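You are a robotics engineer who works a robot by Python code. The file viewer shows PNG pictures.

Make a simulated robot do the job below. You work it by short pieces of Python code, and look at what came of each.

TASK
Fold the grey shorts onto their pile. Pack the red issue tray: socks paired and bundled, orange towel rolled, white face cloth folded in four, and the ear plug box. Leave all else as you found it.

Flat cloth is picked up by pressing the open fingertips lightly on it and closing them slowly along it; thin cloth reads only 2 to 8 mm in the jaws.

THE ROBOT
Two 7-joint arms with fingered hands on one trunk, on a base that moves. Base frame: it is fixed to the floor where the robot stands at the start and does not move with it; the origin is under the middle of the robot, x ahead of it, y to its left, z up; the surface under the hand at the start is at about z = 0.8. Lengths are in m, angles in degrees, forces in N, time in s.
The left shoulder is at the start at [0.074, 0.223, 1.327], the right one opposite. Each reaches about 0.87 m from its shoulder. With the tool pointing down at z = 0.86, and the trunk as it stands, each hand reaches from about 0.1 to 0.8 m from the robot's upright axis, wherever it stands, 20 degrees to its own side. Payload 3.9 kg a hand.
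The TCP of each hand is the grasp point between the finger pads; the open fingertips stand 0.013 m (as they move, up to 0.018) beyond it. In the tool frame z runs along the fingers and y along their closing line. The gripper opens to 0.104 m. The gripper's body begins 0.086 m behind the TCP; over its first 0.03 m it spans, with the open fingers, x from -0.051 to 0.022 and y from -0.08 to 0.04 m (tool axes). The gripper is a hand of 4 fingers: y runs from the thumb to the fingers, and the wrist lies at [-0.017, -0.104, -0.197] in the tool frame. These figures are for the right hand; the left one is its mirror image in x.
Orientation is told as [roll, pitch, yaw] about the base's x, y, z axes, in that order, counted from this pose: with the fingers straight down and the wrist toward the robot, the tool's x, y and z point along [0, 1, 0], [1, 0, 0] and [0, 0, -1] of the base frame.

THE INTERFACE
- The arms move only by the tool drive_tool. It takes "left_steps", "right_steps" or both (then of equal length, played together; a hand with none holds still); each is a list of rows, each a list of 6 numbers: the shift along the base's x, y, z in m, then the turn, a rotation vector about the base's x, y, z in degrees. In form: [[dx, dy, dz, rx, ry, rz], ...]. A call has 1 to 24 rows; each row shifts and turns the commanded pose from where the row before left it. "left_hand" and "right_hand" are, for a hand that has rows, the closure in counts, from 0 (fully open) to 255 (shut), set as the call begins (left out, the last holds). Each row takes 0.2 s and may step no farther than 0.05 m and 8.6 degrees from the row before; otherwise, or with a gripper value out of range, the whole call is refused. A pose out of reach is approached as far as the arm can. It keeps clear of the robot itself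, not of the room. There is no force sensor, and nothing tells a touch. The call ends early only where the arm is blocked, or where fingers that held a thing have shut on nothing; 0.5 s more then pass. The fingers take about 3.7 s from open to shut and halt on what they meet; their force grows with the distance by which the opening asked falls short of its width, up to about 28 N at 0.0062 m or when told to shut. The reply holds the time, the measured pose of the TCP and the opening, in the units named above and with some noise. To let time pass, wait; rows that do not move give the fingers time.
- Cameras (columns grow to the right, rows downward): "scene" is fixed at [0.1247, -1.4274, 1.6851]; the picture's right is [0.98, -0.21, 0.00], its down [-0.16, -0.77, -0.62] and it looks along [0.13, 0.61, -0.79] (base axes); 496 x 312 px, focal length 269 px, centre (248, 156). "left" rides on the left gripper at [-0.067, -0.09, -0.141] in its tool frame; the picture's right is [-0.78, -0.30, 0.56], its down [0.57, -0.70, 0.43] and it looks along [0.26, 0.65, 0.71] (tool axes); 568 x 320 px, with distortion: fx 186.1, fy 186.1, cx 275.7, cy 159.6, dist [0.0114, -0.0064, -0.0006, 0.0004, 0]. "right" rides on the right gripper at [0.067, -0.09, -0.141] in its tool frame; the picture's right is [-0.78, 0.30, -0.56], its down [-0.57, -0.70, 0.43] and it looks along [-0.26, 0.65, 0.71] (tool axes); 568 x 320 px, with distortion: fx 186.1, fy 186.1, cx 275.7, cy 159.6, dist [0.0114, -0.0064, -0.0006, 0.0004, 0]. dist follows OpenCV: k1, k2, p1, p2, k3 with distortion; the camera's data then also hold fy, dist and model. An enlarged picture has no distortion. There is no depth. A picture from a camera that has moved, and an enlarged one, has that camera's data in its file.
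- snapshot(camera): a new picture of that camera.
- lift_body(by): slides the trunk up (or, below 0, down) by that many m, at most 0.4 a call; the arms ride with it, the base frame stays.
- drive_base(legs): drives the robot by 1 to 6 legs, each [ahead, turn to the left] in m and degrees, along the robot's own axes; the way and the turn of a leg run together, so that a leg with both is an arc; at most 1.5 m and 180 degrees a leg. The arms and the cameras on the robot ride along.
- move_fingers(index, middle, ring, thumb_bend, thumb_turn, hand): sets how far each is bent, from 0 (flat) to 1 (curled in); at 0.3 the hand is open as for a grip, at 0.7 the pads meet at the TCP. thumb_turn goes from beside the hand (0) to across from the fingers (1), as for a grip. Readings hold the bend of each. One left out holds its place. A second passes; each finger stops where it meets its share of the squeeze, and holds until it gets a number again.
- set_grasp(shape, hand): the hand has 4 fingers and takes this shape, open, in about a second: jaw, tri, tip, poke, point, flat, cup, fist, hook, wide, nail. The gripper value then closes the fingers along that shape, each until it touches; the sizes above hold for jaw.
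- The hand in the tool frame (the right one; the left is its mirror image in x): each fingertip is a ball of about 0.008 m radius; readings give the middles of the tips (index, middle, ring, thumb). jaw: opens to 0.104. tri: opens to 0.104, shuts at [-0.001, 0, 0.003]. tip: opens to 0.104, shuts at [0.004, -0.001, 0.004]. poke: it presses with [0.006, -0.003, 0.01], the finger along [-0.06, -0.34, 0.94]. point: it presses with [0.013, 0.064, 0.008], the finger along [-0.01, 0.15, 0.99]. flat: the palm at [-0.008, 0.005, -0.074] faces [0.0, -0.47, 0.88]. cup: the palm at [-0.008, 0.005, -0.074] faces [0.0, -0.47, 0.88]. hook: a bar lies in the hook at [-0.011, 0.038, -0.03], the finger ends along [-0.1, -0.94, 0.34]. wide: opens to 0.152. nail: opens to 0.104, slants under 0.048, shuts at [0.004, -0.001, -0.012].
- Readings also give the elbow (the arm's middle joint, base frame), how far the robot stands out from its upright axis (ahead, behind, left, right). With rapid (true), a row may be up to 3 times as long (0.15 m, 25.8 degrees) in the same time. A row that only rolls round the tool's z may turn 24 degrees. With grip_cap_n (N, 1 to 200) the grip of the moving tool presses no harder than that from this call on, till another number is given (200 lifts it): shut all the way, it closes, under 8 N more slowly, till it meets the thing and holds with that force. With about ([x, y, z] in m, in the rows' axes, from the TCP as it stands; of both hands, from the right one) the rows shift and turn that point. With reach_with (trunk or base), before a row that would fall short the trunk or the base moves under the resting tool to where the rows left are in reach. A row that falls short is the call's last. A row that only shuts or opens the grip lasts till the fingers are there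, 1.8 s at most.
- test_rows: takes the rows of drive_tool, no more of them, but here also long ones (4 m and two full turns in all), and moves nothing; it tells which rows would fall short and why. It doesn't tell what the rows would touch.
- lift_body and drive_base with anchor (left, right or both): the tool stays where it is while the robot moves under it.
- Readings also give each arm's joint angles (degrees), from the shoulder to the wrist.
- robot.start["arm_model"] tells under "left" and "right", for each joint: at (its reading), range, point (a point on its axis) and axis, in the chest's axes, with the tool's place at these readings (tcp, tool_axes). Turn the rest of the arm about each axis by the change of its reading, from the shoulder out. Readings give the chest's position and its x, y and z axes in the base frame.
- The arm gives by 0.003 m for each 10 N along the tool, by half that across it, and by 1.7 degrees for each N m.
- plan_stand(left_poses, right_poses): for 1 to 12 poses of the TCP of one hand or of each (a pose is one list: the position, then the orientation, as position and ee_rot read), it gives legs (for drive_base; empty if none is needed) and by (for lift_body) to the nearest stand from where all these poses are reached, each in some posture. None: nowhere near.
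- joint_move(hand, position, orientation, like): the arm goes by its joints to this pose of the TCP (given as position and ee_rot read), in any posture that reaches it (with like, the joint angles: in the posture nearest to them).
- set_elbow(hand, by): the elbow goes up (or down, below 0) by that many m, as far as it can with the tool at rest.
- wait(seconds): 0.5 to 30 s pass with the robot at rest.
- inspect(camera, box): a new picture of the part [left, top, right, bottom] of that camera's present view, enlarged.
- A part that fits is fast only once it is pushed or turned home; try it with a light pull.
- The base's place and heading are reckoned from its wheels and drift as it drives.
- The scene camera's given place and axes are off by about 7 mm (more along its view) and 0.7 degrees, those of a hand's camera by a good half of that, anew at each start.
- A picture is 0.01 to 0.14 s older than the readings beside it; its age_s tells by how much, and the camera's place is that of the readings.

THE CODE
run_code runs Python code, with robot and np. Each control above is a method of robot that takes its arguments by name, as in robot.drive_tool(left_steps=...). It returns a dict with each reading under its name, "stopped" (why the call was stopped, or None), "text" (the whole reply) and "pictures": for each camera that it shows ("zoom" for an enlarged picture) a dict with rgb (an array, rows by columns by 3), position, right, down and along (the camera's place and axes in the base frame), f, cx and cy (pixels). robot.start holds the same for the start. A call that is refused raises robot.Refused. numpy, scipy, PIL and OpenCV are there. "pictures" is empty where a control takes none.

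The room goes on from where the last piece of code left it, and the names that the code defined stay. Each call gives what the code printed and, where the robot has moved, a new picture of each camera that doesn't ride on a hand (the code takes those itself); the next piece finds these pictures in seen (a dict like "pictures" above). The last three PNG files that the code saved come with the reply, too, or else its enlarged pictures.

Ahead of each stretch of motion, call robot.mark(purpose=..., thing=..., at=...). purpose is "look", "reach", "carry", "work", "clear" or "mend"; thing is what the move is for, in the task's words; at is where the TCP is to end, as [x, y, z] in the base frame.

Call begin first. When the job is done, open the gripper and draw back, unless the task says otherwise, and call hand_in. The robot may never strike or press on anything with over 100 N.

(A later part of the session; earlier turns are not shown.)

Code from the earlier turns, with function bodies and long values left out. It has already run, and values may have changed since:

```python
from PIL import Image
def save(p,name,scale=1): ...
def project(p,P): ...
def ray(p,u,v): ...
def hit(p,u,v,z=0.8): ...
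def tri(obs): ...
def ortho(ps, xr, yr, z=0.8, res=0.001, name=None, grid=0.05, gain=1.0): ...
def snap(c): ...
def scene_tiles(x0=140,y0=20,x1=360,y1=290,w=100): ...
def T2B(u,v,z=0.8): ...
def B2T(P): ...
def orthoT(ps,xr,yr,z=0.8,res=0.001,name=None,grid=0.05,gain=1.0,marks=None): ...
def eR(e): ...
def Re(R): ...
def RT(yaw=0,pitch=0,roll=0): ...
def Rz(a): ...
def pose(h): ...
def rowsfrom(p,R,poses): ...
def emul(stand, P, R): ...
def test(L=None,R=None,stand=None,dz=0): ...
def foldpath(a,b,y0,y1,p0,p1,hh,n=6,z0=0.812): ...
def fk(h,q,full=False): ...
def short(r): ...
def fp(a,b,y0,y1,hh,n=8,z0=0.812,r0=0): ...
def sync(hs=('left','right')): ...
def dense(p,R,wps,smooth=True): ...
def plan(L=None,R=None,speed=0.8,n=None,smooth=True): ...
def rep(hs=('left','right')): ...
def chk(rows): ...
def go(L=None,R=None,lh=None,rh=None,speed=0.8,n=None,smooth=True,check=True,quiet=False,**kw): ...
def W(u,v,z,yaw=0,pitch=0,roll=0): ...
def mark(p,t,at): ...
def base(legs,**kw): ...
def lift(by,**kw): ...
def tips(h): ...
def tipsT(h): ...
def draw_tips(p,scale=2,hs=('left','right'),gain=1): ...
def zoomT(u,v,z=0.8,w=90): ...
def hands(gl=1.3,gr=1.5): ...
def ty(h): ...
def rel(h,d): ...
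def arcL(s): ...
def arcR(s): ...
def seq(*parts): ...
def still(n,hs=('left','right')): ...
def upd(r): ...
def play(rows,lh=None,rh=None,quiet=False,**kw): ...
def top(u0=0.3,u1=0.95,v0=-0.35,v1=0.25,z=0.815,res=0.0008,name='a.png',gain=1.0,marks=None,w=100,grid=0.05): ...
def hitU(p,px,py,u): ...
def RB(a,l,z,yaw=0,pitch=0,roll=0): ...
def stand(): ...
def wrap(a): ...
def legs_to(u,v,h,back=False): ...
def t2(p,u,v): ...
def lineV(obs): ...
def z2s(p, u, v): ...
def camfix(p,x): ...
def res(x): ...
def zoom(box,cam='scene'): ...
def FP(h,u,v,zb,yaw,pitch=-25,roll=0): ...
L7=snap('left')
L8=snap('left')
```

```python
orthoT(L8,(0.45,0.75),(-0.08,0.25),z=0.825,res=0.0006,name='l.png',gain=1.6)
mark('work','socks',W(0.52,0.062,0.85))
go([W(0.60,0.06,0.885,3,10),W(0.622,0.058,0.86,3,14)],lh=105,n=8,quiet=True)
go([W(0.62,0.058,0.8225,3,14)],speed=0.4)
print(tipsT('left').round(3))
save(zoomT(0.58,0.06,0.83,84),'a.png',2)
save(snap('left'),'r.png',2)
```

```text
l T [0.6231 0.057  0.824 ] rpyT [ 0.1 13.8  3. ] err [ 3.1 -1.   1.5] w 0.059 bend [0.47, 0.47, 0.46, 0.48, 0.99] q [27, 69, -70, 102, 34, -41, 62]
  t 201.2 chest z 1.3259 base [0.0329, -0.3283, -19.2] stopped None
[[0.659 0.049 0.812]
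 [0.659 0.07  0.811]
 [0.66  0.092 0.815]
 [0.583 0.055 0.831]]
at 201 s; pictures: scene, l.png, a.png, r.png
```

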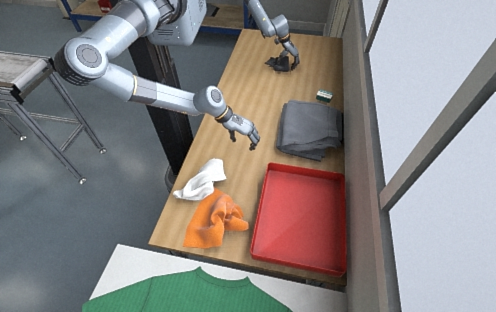

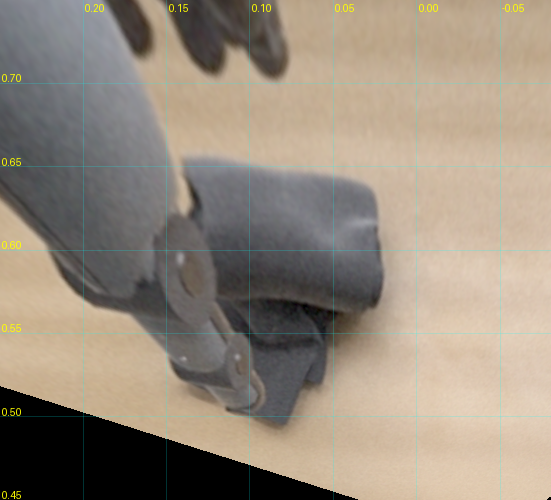

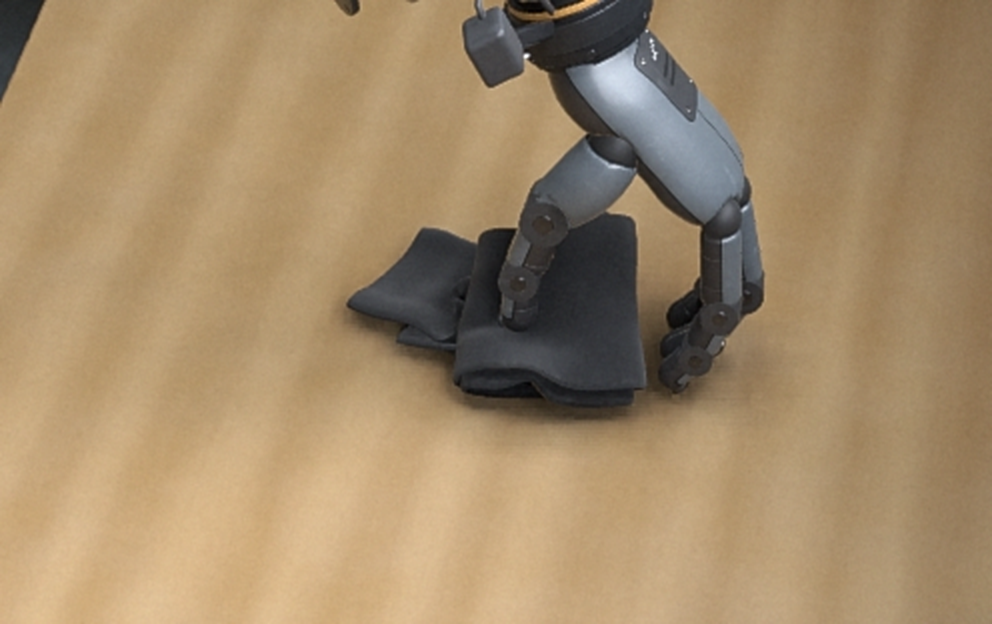

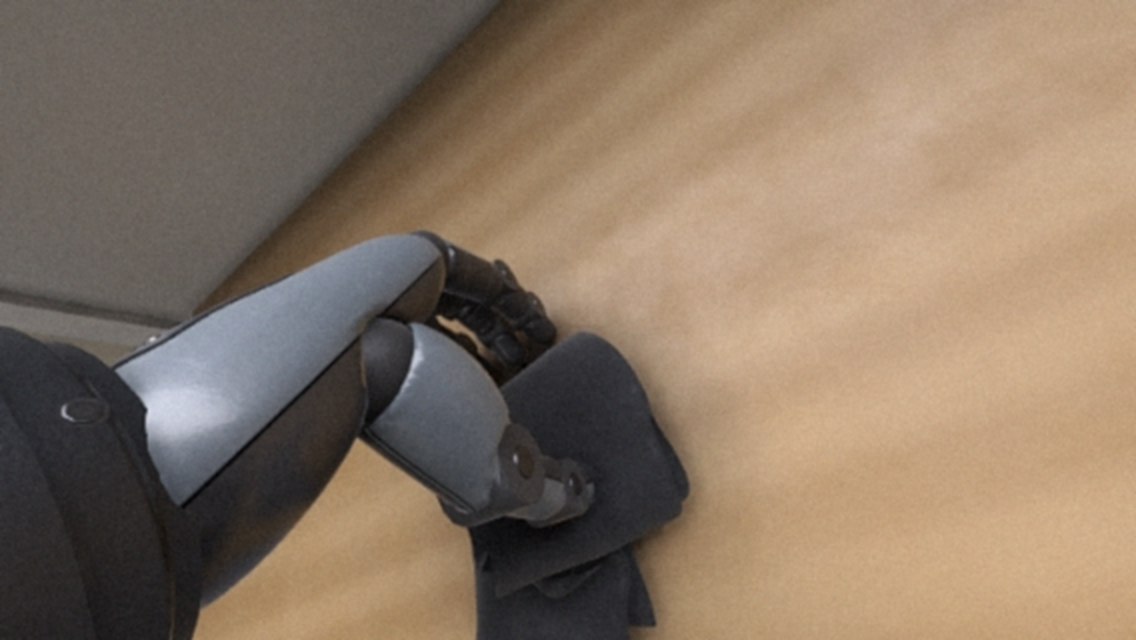

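```python
go([W(0.597,0.06,0.822,3,14)],lh=255,n=10,check=False)
save(zoomT(0.56,0.06,0.83,84),'l.png',2)
go([W(0.585,0.062,0.845,2,0),W(0.56,0.064,0.858,0,-18),W(0.53,0.066,0.85,0,-38)],speed=0.4)
save(zoomT(0.56,0.06,0.83,84),'a.png',2)
save(snap('left'),'r.png',2)
```

```text
l T [0.601  0.0586 0.8243] rpyT [-0. 14.  3.] err [ 4.  -1.4  2.3] w 0.0036 bend [0.69, 0.7, 0.71, 0.66, 1.0] q [24, 72, -69, 106, 31, -41, 64]
  t 203.8 chest z 1.3257 base [0.0329, -0.3283, -19.2] stopped None
l T [0.5329 0.0653 0.85  ] rpyT [  0.1 -37.7   0.1] err [ 2.9 -0.7  0. ] w 0.0 bend [0.68, 0.7, 0.71, 0.63, 1.0] q [-30, 57, -24, 96, -115, -30, 164]
  t 208.2 chest z 1.3256 base [0.0329, -0.3283, -19.2] stopped None
at 209 s; pictures: scene, l.png, a.png, r.png
```

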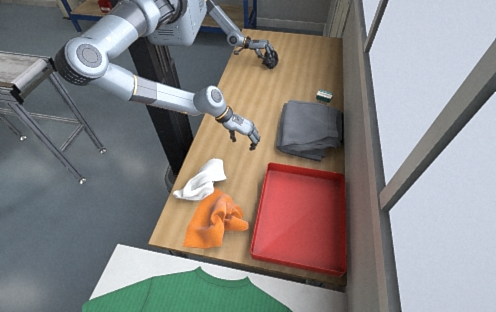

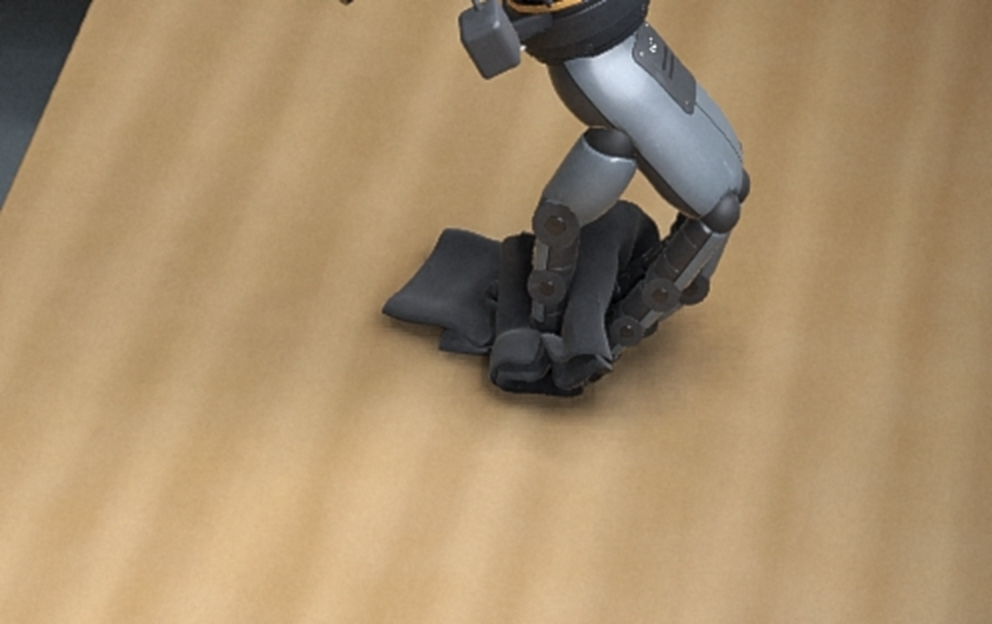

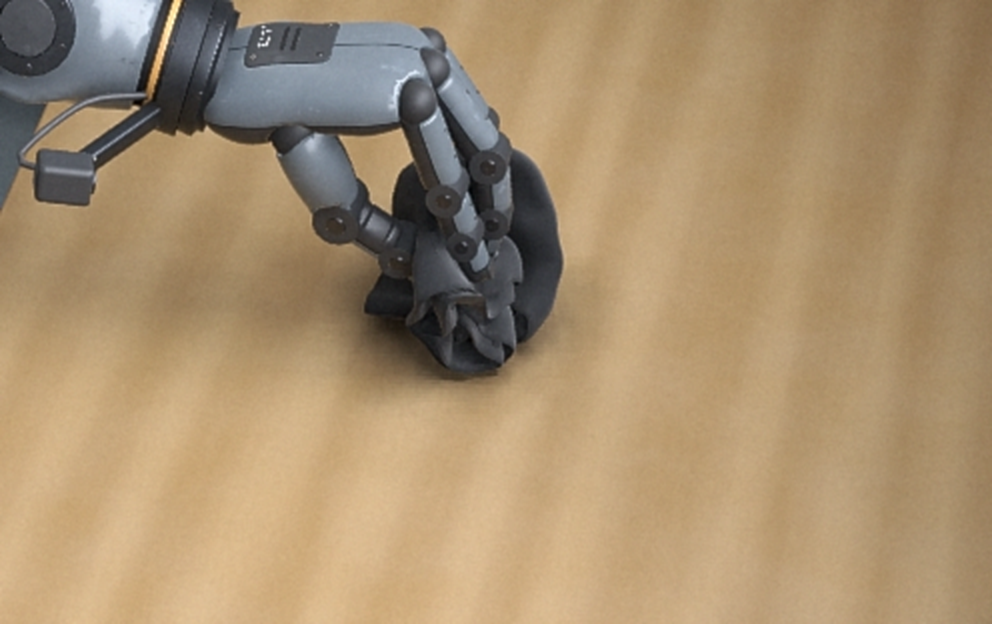

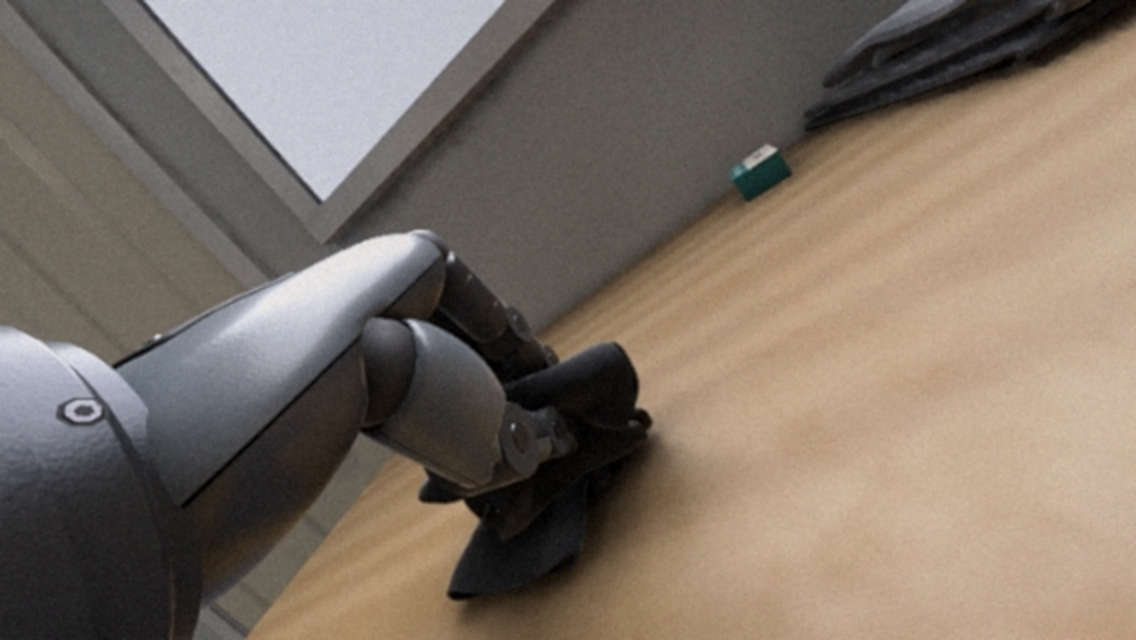

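```python
go([W(0.515,0.066,0.846,0,-38)],speed=0.3,quiet=True)
go([W(0.505,0.066,0.851,0,-38)],n=8,lh=105,quiet=True)
go([W(0.485,0.066,0.875,0,-30),W(0.51,0.066,0.905,0,-3)],speed=0.4,lh=0)
save(zoomT(0.53,0.06,0.83,84),'a.png',2)
L8=snap('left');save(L8,'l.png',2)
top(0.35,0.75,-0.15,0.3,z=0.825,res=0.0006,name='r.png',gain=1.3)
```

```text
l T [0.513  0.0648 0.9045] rpyT [ 0.  -3.  -0.1] err [ 3.  -1.2 -0.5] w 0.0966 bend [0.3, 0.3, 0.3, 0.36, 0.98] q [-21, 89, -37, 126, -14, -30, 94]
  t 216.9 chest z 1.3263 base [0.0329, -0.3283, -19.2] stopped None
at 218 s; pictures: scene, a.png, l.png, r.png
```

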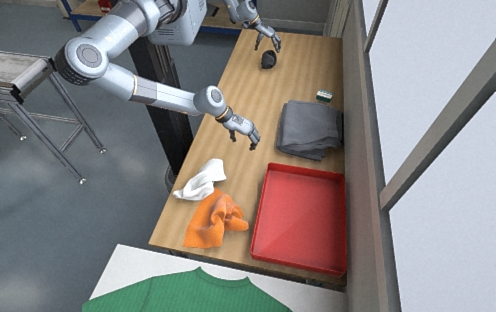

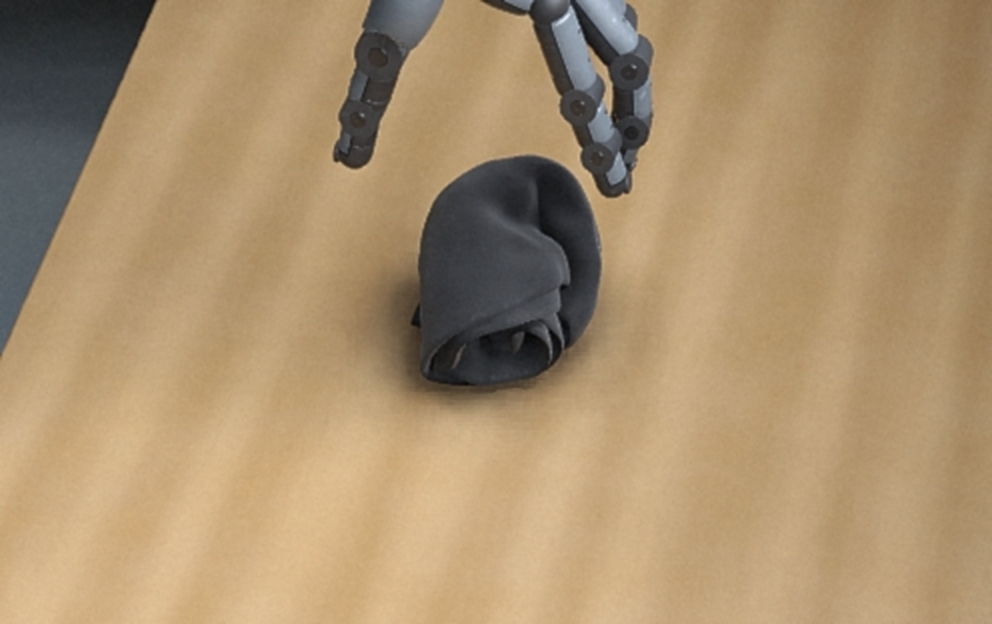

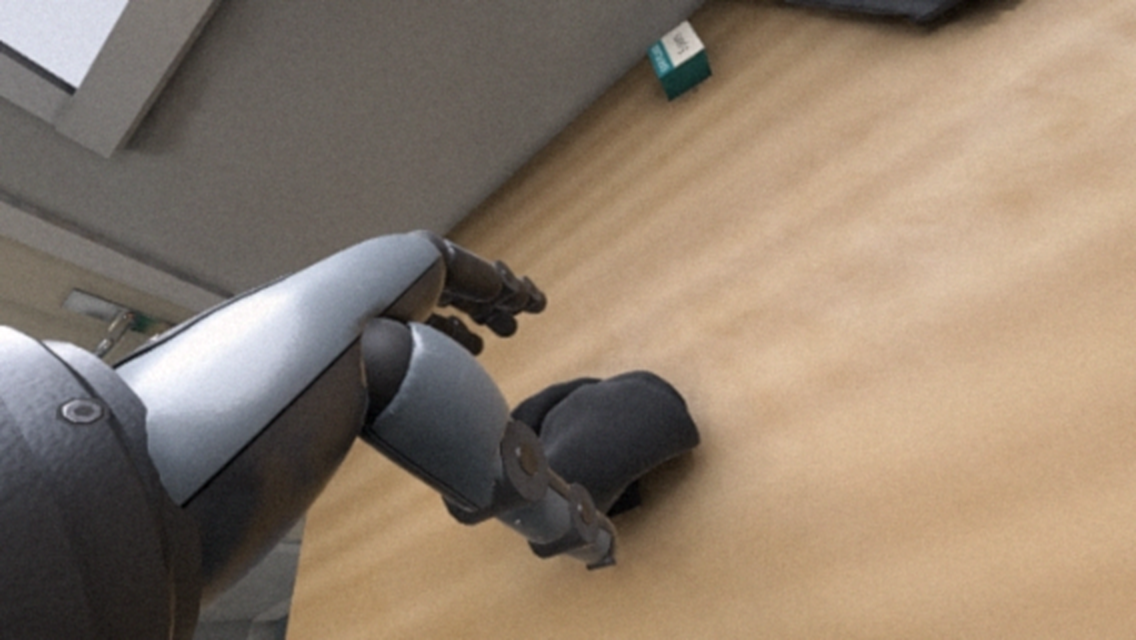

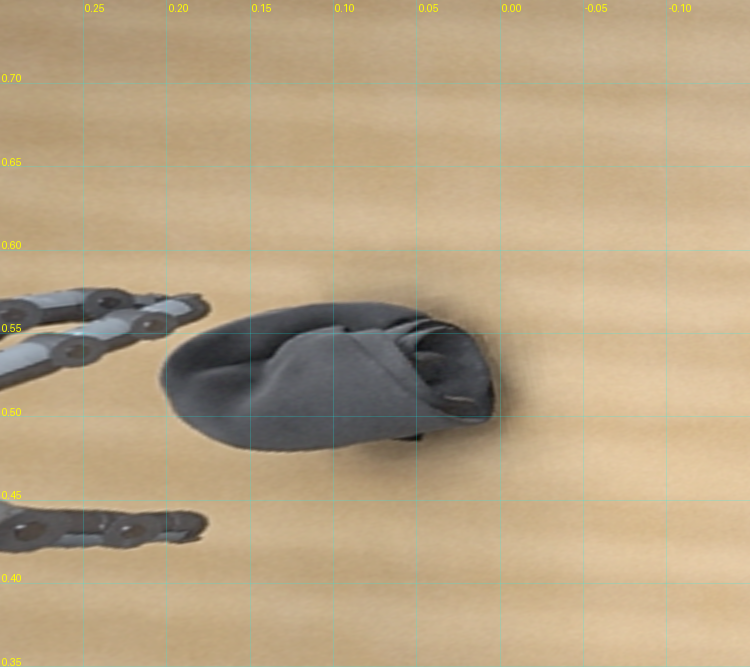

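```python
mark('reach','socks',W(0.522,0.07,0.817))
go([W(0.521,0.07,0.87,0,-1),W(0.521,0.07,0.8175,0,-1)],speed=0.5,quiet=True)
go([W(0.521,0.07,0.8185,0,-1)],lh=205,n=15,check=False)
mark('carry','socks',W(0.86,-0.92,0.83))
go([W(0.53,0.06,0.89,0,-3),W(0.64,-0.03,0.98,0,-15)],speed=0.5)
save(zoomT(0.62,0.0,0.95,84),'a.png',2)
save(snap('left'),'l.png',2)
for z in(0.805,0.87): top(0.55,0.97,-1.08,-0.58,z=z,res=0.0008,name='r.png' if z>0.81 else 'x.png')
Image.fromarray(np.hstack([np.array(Image.open('x.png')),np.array(Image.open('r.png'))])).save('r.png')
save(zoomT(0.62,0.0,0.95,84),'a.png',2);save(snap('left'),'l.png',2)
```

```text
l T [0.5238 0.0692 0.8191] rpyT [ 0.1 -0.9 -0.1] err [ 2.8 -0.8  0.6] w 0.0109 bend [0.66, 0.65, 0.7, 0.66, 1.0] q [-12, 73, -47, 111, -13, -27, 83]
  t 224.7 chest z 1.3263 base [0.0329, -0.3283, -19.2] stopped None
l T [ 0.6428 -0.031   0.9803] rpyT [  0.2 -15.2   0. ] err [ 2.8 -1.   0.3] w 0.0105 bend [0.65, 0.65, 0.7, 0.65, 1.0] q [7, 70, -47, 127, -6, -50, 79]
  t 227.5 chest z 1.3256 base [0.0329, -0.3283, -19.2] stopped None
at 228 s; pictures: scene, r.png, a.png, l.png
```

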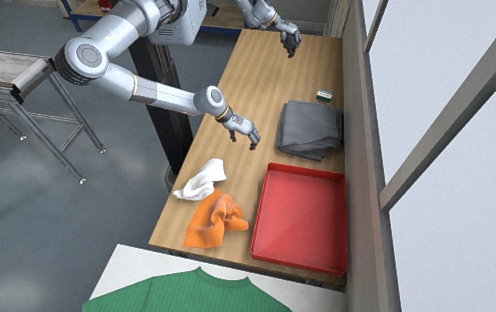

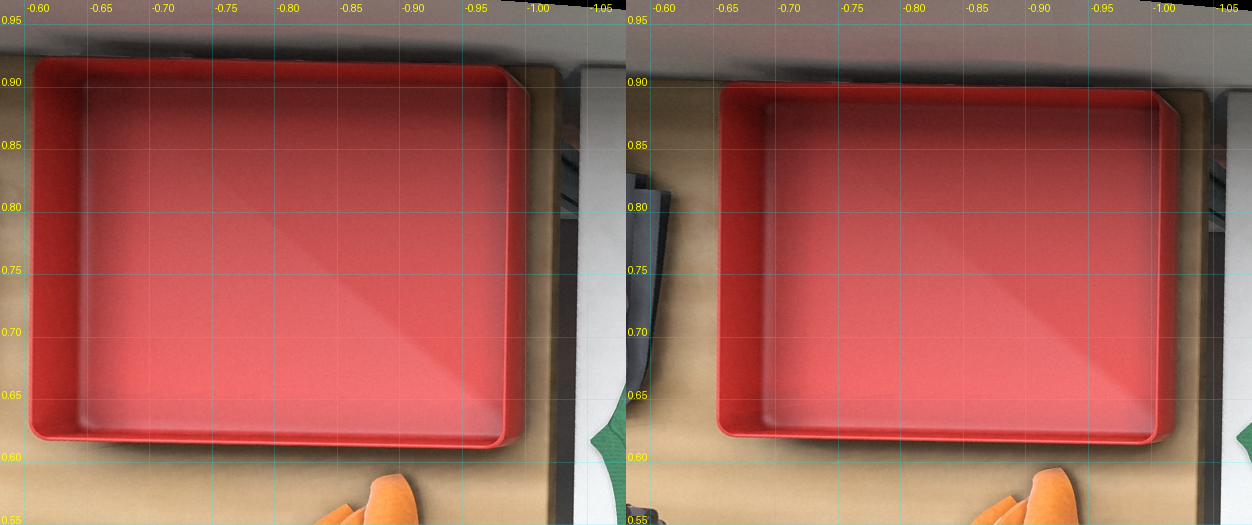

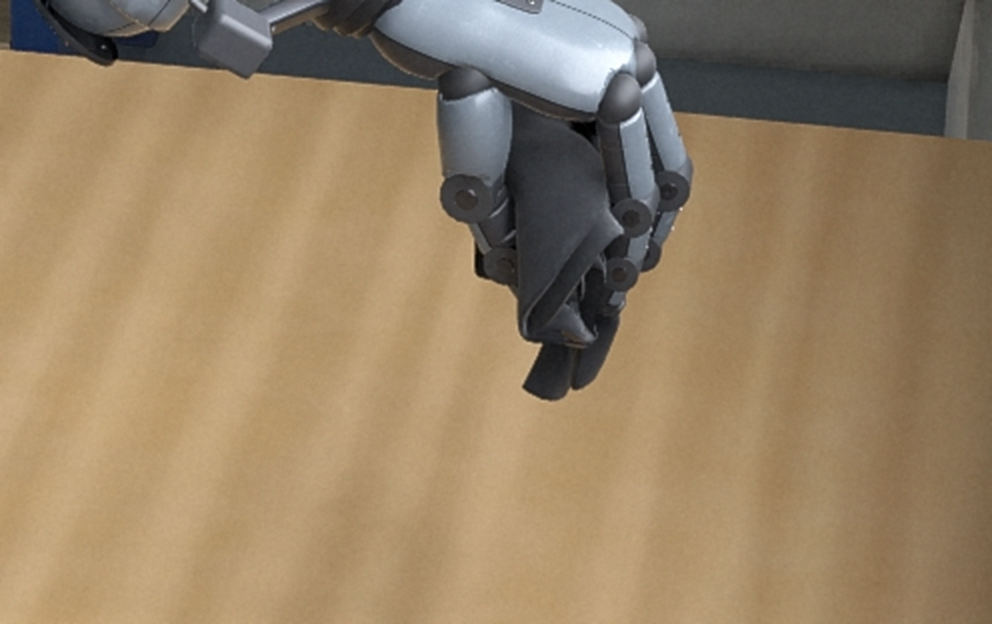

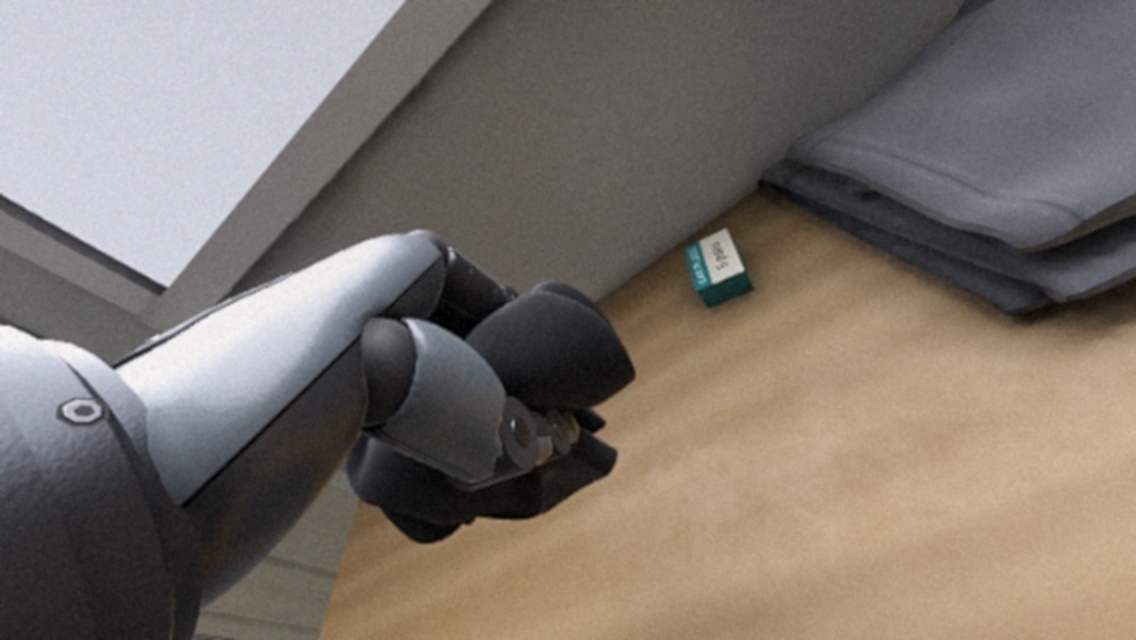

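```python
u0,v0,h0=stand()
u1,v1=u0-0.10*np.cos(np.radians(h0)),v0-0.10*np.sin(np.radians(h0))
a=np.degrees(np.arctan2(-0.455-v1,0.165-u1));d=np.hypot(-0.455-v1,0.165-u1)
print(a,d)
base([[-0.10,0],[0,float(a-h0)],[float(d),0]]);print(stand())
L9=snap('left');R9=snap('right')
draw_tips(L9).save('l.png');draw_tips(R9).save('r.png')
```

```text
-56.69892952515112 0.19064166998025137
l T [ 0.6207 -0.7417  0.9797] rpyT [  0.2 -14.9 -60.7] err [0. 0. 0.] w 0.0105 bend [0.66, 0.65, 0.7, 0.65, 1.0] q [7, 71, -48, 128, -5, -49, 79]
r T [ 0.0456 -0.9253  0.9309] rpyT [ -0.3   0.2 -60.9] err [0. 0. 0.] w 0.0527 bend [0.5, 0.5, 0.5, 0.5, 1.0] q [-55, 85, -5, 133, -5, -33, 85]
  t 233.5 chest z 1.3258 base [-0.0331, -0.4693, -79.5] stopped None
(np.float64(0.15522892913034325), np.float64(-0.44411944289914496), np.float64(-56.2))
at 234 s; pictures: scene, l.png, r.png
```

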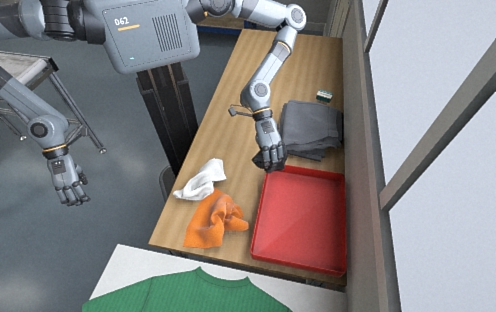

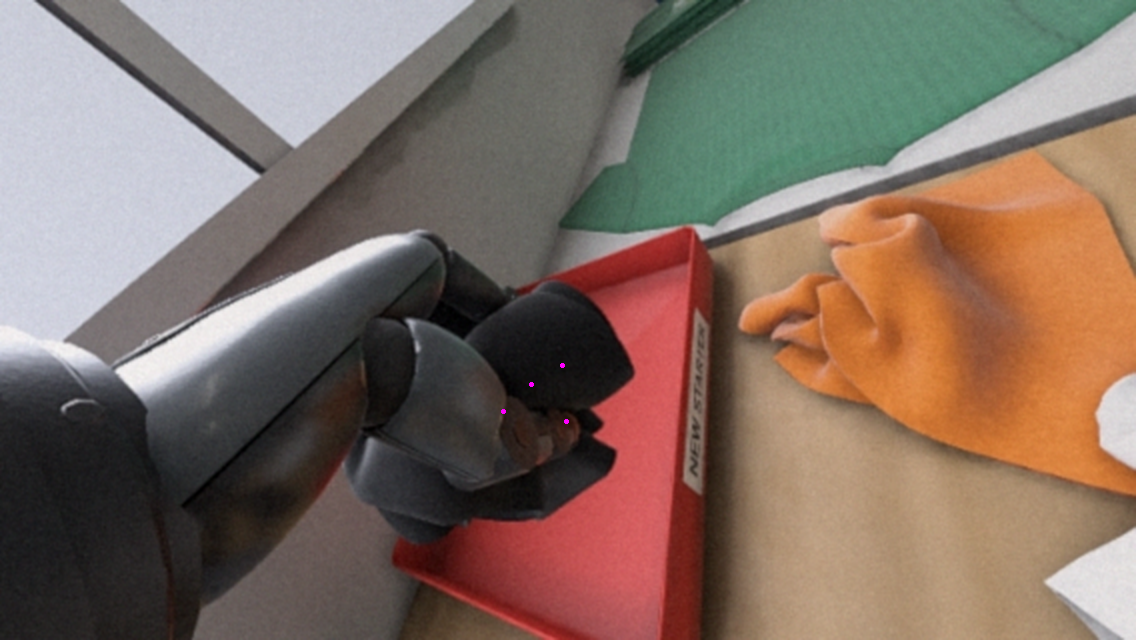

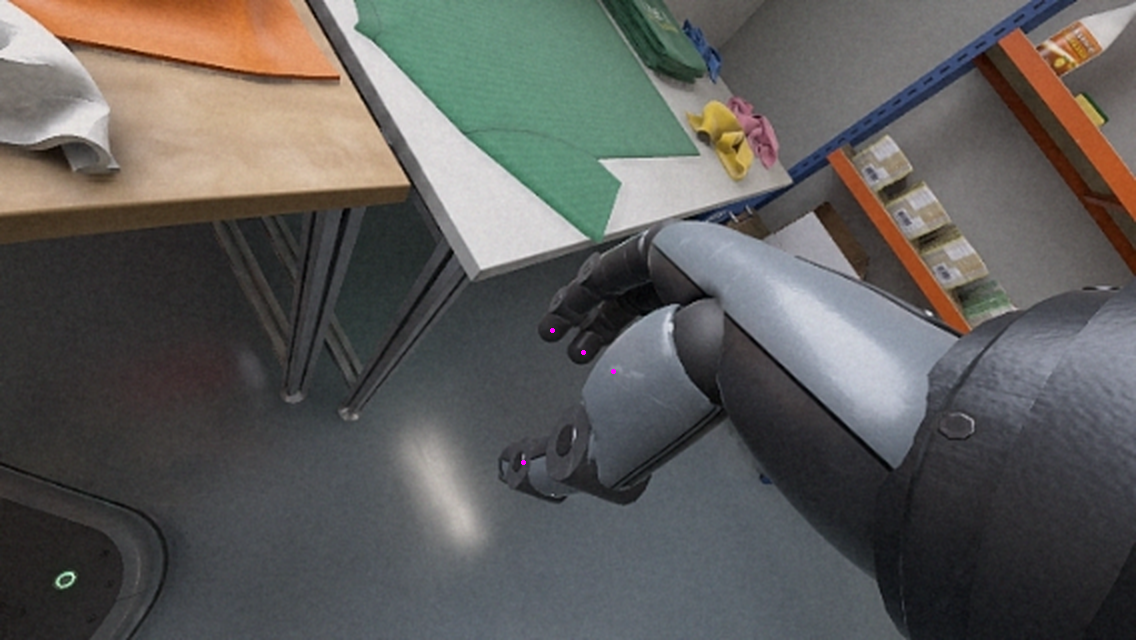

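```python
box=((0.24,0.95),(-1.1,-0.55))
orthoT(L9,*box,z=0.803,res=0.0009,name='l.png')
orthoT(R9,*box,z=0.803,res=0.0009,name='r.png')
S2=top(*box[0],*box[1],z=0.803,res=0.0009,name='a.png',w=80)
```

```text
at 238 s; pictures: l.png, r.png, a.png
```

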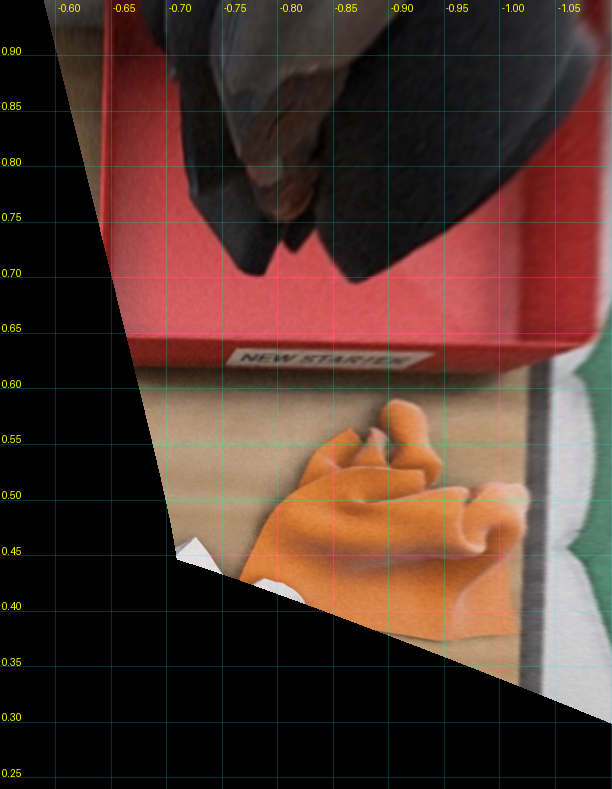

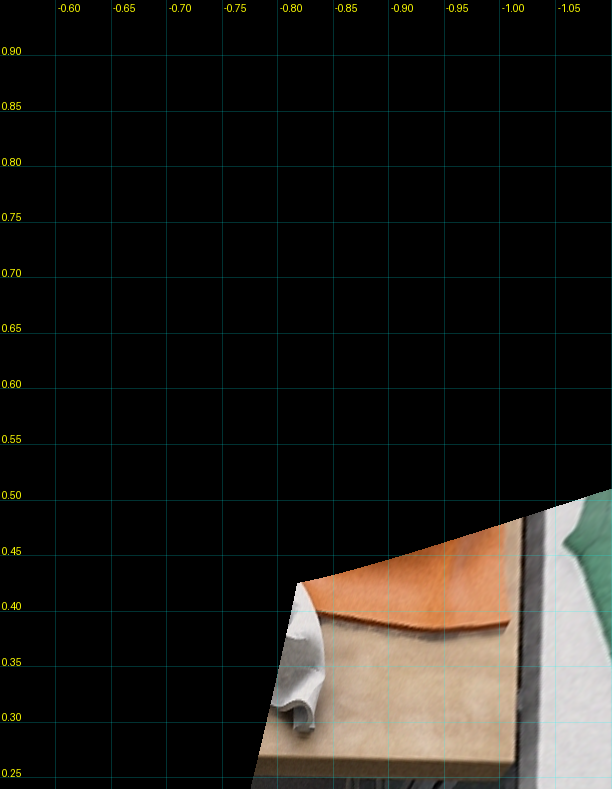

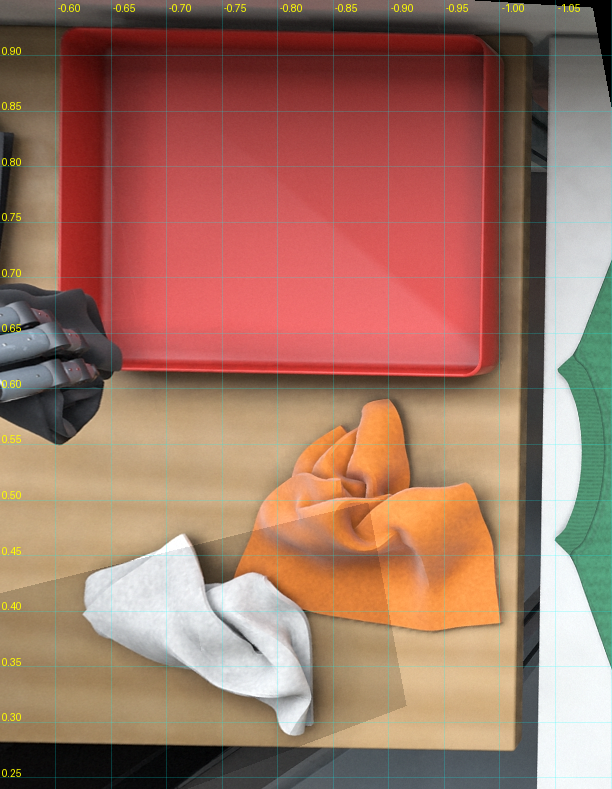

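```python
c=[W(0.72,-0.745,0.95,-30,-12),W(0.775,-0.745,0.865,-12,-10),W(0.81,-0.747,0.835,-10,-10),W(0.838,-0.75,0.8235,-10,-10)]
mark('carry','socks',c[-1])
go(c,speed=0.5)
save(zoomT(0.8,-0.76,0.84,90),'l.png',2)
mark('clear','socks',W(0.8,-0.745,0.95))
go([W(0.828,-0.748,0.826,-10,-10)],n=10,lh=70,check=False)
go([W(0.822,-0.747,0.88,-10,-10),W(0.77,-0.73,0.96,-20,-8)],speed=0.5)
save(zoomT(0.8,-0.76,0.84,90),'a.png',2)
save(snap('left'),'r.png',2)
```

```text
l T [ 0.8359 -0.7492  0.8257] rpyT [  0.1  -9.9 -10.3] err [-2.1  0.8  2.2] w 0.0105 bend [0.66, 0.65, 0.7, 0.65, 1.0] q [24, 40, -48, 68, -2, -58, 98]
  t 241.5 chest z 1.3258 base [-0.0331, -0.4693, -79.5] stopped None
l T [ 0.8274 -0.7459  0.8273] rpyT [  0.2  -9.9 -10.2] err [-0.6  2.1  1.3] w 0.05 bend [0.51, 0.51, 0.54, 0.5, 1.0] q [24, 42, -49, 71, -2, -60, 99]
  t 244.1 chest z 1.3256 base [-0.0331, -0.4693, -79.5] stopped None
l T [ 0.7691 -0.7282  0.9612] rpyT [  0.1  -8.4 -19.9] err [-0.9  1.8  1.2] w 0.0752 bend [0.41, 0.41, 0.41, 0.41, 0.99] q [16, 59, -41, 108, 8, -74, 88]
  t 246.1 chest z 1.3249 base [-0.0331, -0.4693, -79.5] stopped None
at 246 s; pictures: scene, l.png, a.png, r.png
```

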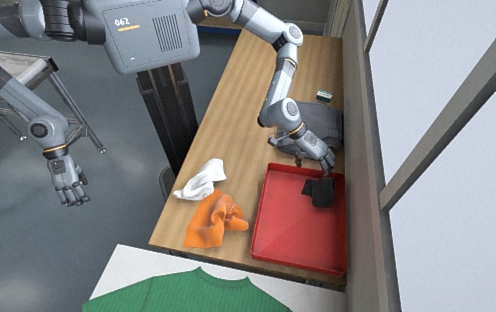

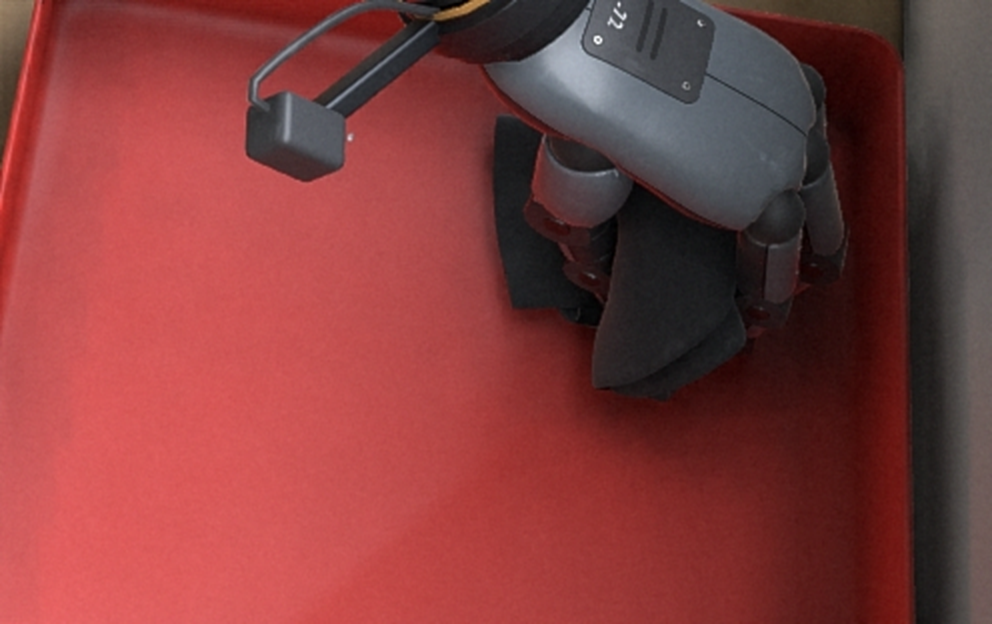

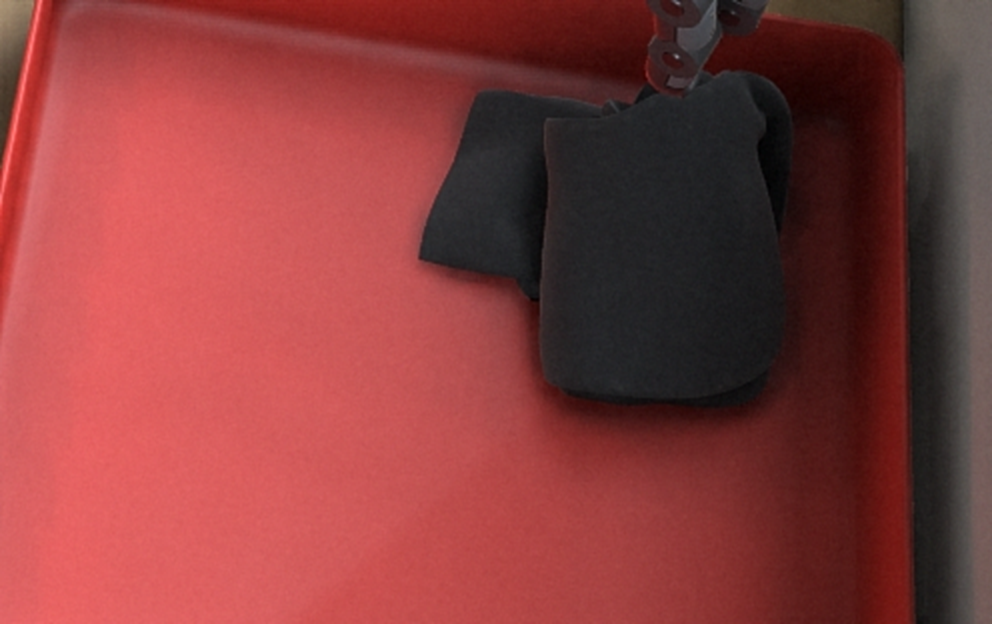

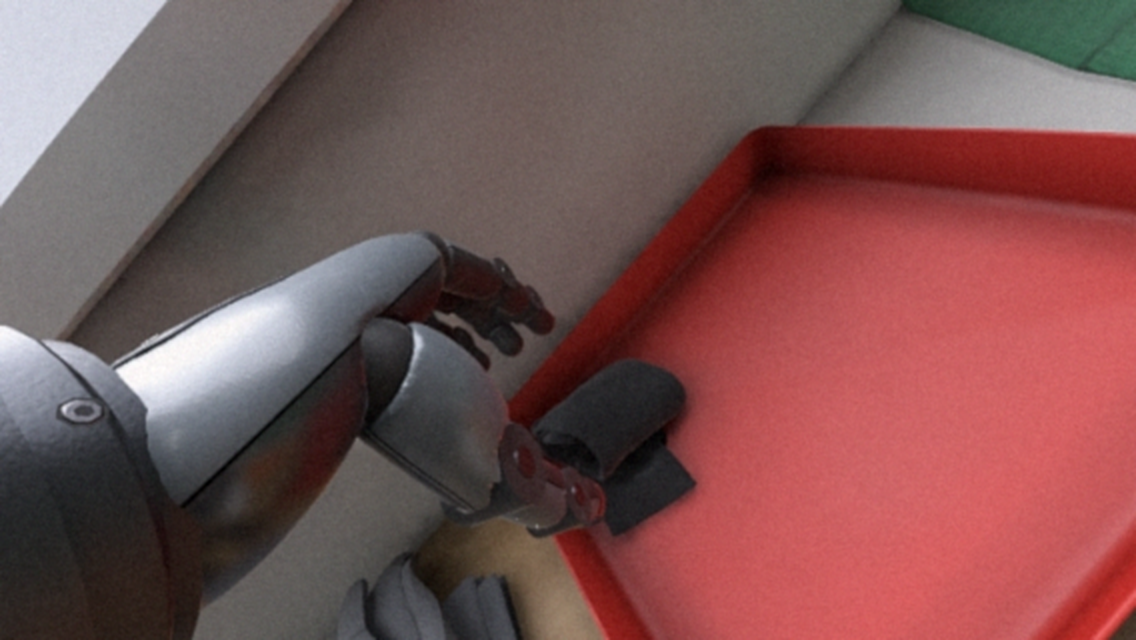

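```python
La=snap('left');Za=zoomT(0.8,-0.76,0.84,90)
for nm,a,b in[('frontleft top',(604,476),(547,120)),('tail R',(696,485),(420,259)),('tail L',(614,535),(477,93))]:
    X,e=tri([t2(La,*a),t2(Za,*b)]);print(nm,B2T(X).round(4),np.round(e,4))
top(0.68,0.93,-0.9,-0.62,z=0.835,res=0.0005,name='a.png',gain=1.8,w=84)
z=zoom([250,160,380,280],'left');save(dict(rgb=(255*(z['rgb']/255.)**(1/1.8)).astype(np.uint8)),'l.png',2)
```

```text
frontleft top [ 0.7945 -0.6937  0.843 ] [0.0016 0.0016]
tail R [ 0.7595 -0.7327  0.806 ] [0.0021 0.0021]
tail L [ 0.7753 -0.6657  0.813 ] [0.0008 0.0008]
at 246 s; pictures: a.png, l.png
```

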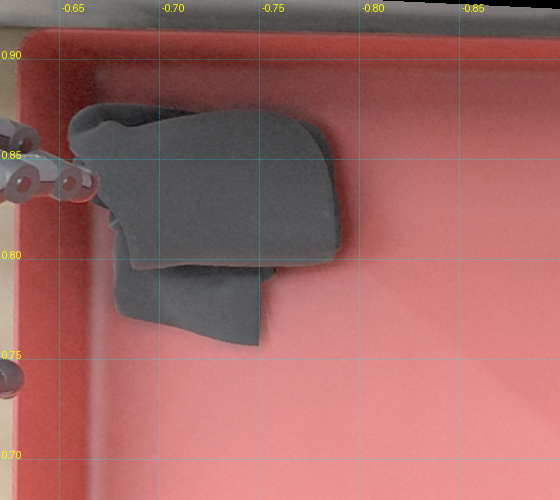

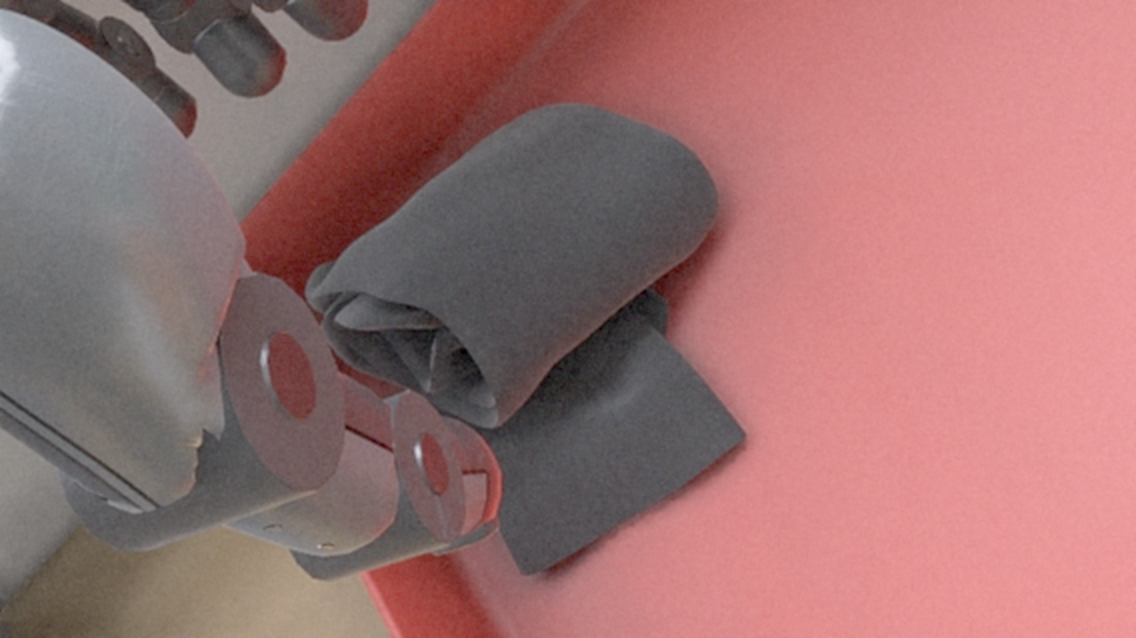

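```python
mark('reach','white face cloth',W(0.45,-0.68,0.96))
go([W(0.47,-0.66,0.97,-75,0)],[W(0.30,-0.92,0.97,-20,0)],lh=125,rh=125)
Lb=snap('left');Rb=snap('right')
save(Lb,'l.png',2);save(Rb,'r.png',2)
```

```text
l T [ 0.4698 -0.6586  0.9705] rpyT [ -0.1  -0.1 -74.9] err [-0.2  1.4  0.5] w 0.0525 bend [0.5, 0.5, 0.49, 0.5, 1.0] q [-31, 13, -32, 144, -6, -74, 5]
r T [ 0.2983 -0.9186  0.9701] rpyT [  0.2  -0.3 -20.2] err [-1.7  1.4  0.1] w 0.0527 bend [0.5, 0.5, 0.5, 0.5, 1.0] q [22, 70, -53, 130, 35, -46, 36]
  t 249.6 chest z 1.3254 base [-0.0331, -0.4693, -79.5] stopped None
at 250 s; pictures: scene, l.png, r.png
```

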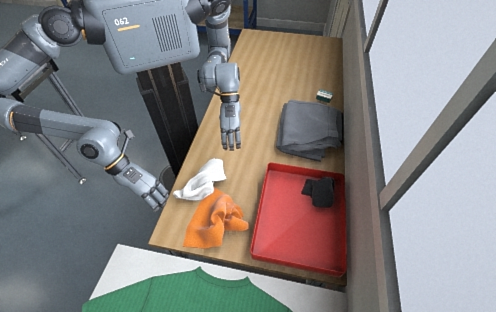

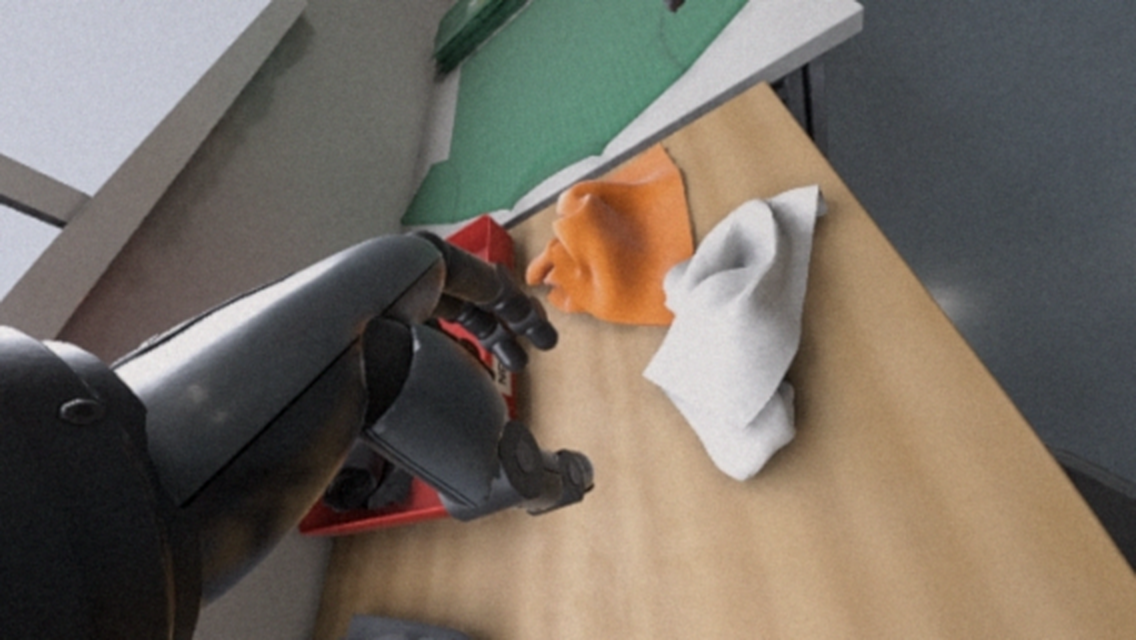

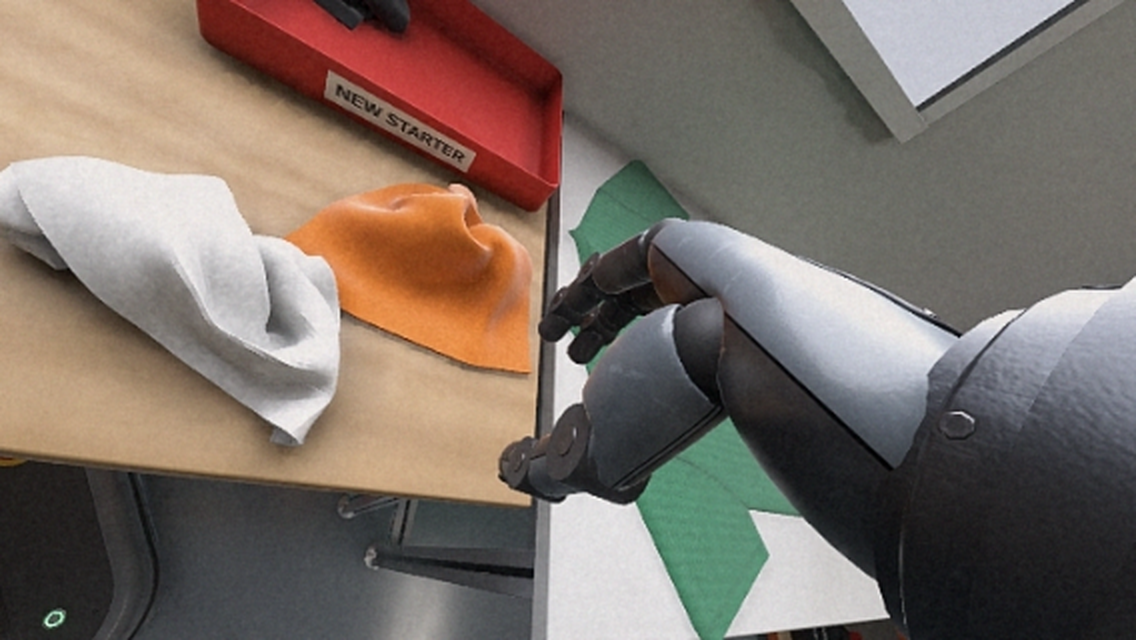

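```python
def gam(p,g): return dict(p,rgb=(255*(p['rgb']/255.)**(1/g)).astype(np.uint8))
Zl=zoom([290,80,450,250],'left');Zr=zoom([0,60,200,235],'right');Zs=zoom([160,152,243,204])
save(gam(Zl,0.6),'l.png',2);save(gam(Zr,0.6),'r.png',2);save(gam(Zs,0.5),'a.png',2)
```

```text
at 250 s; pictures: l.png, r.png, a.png
```

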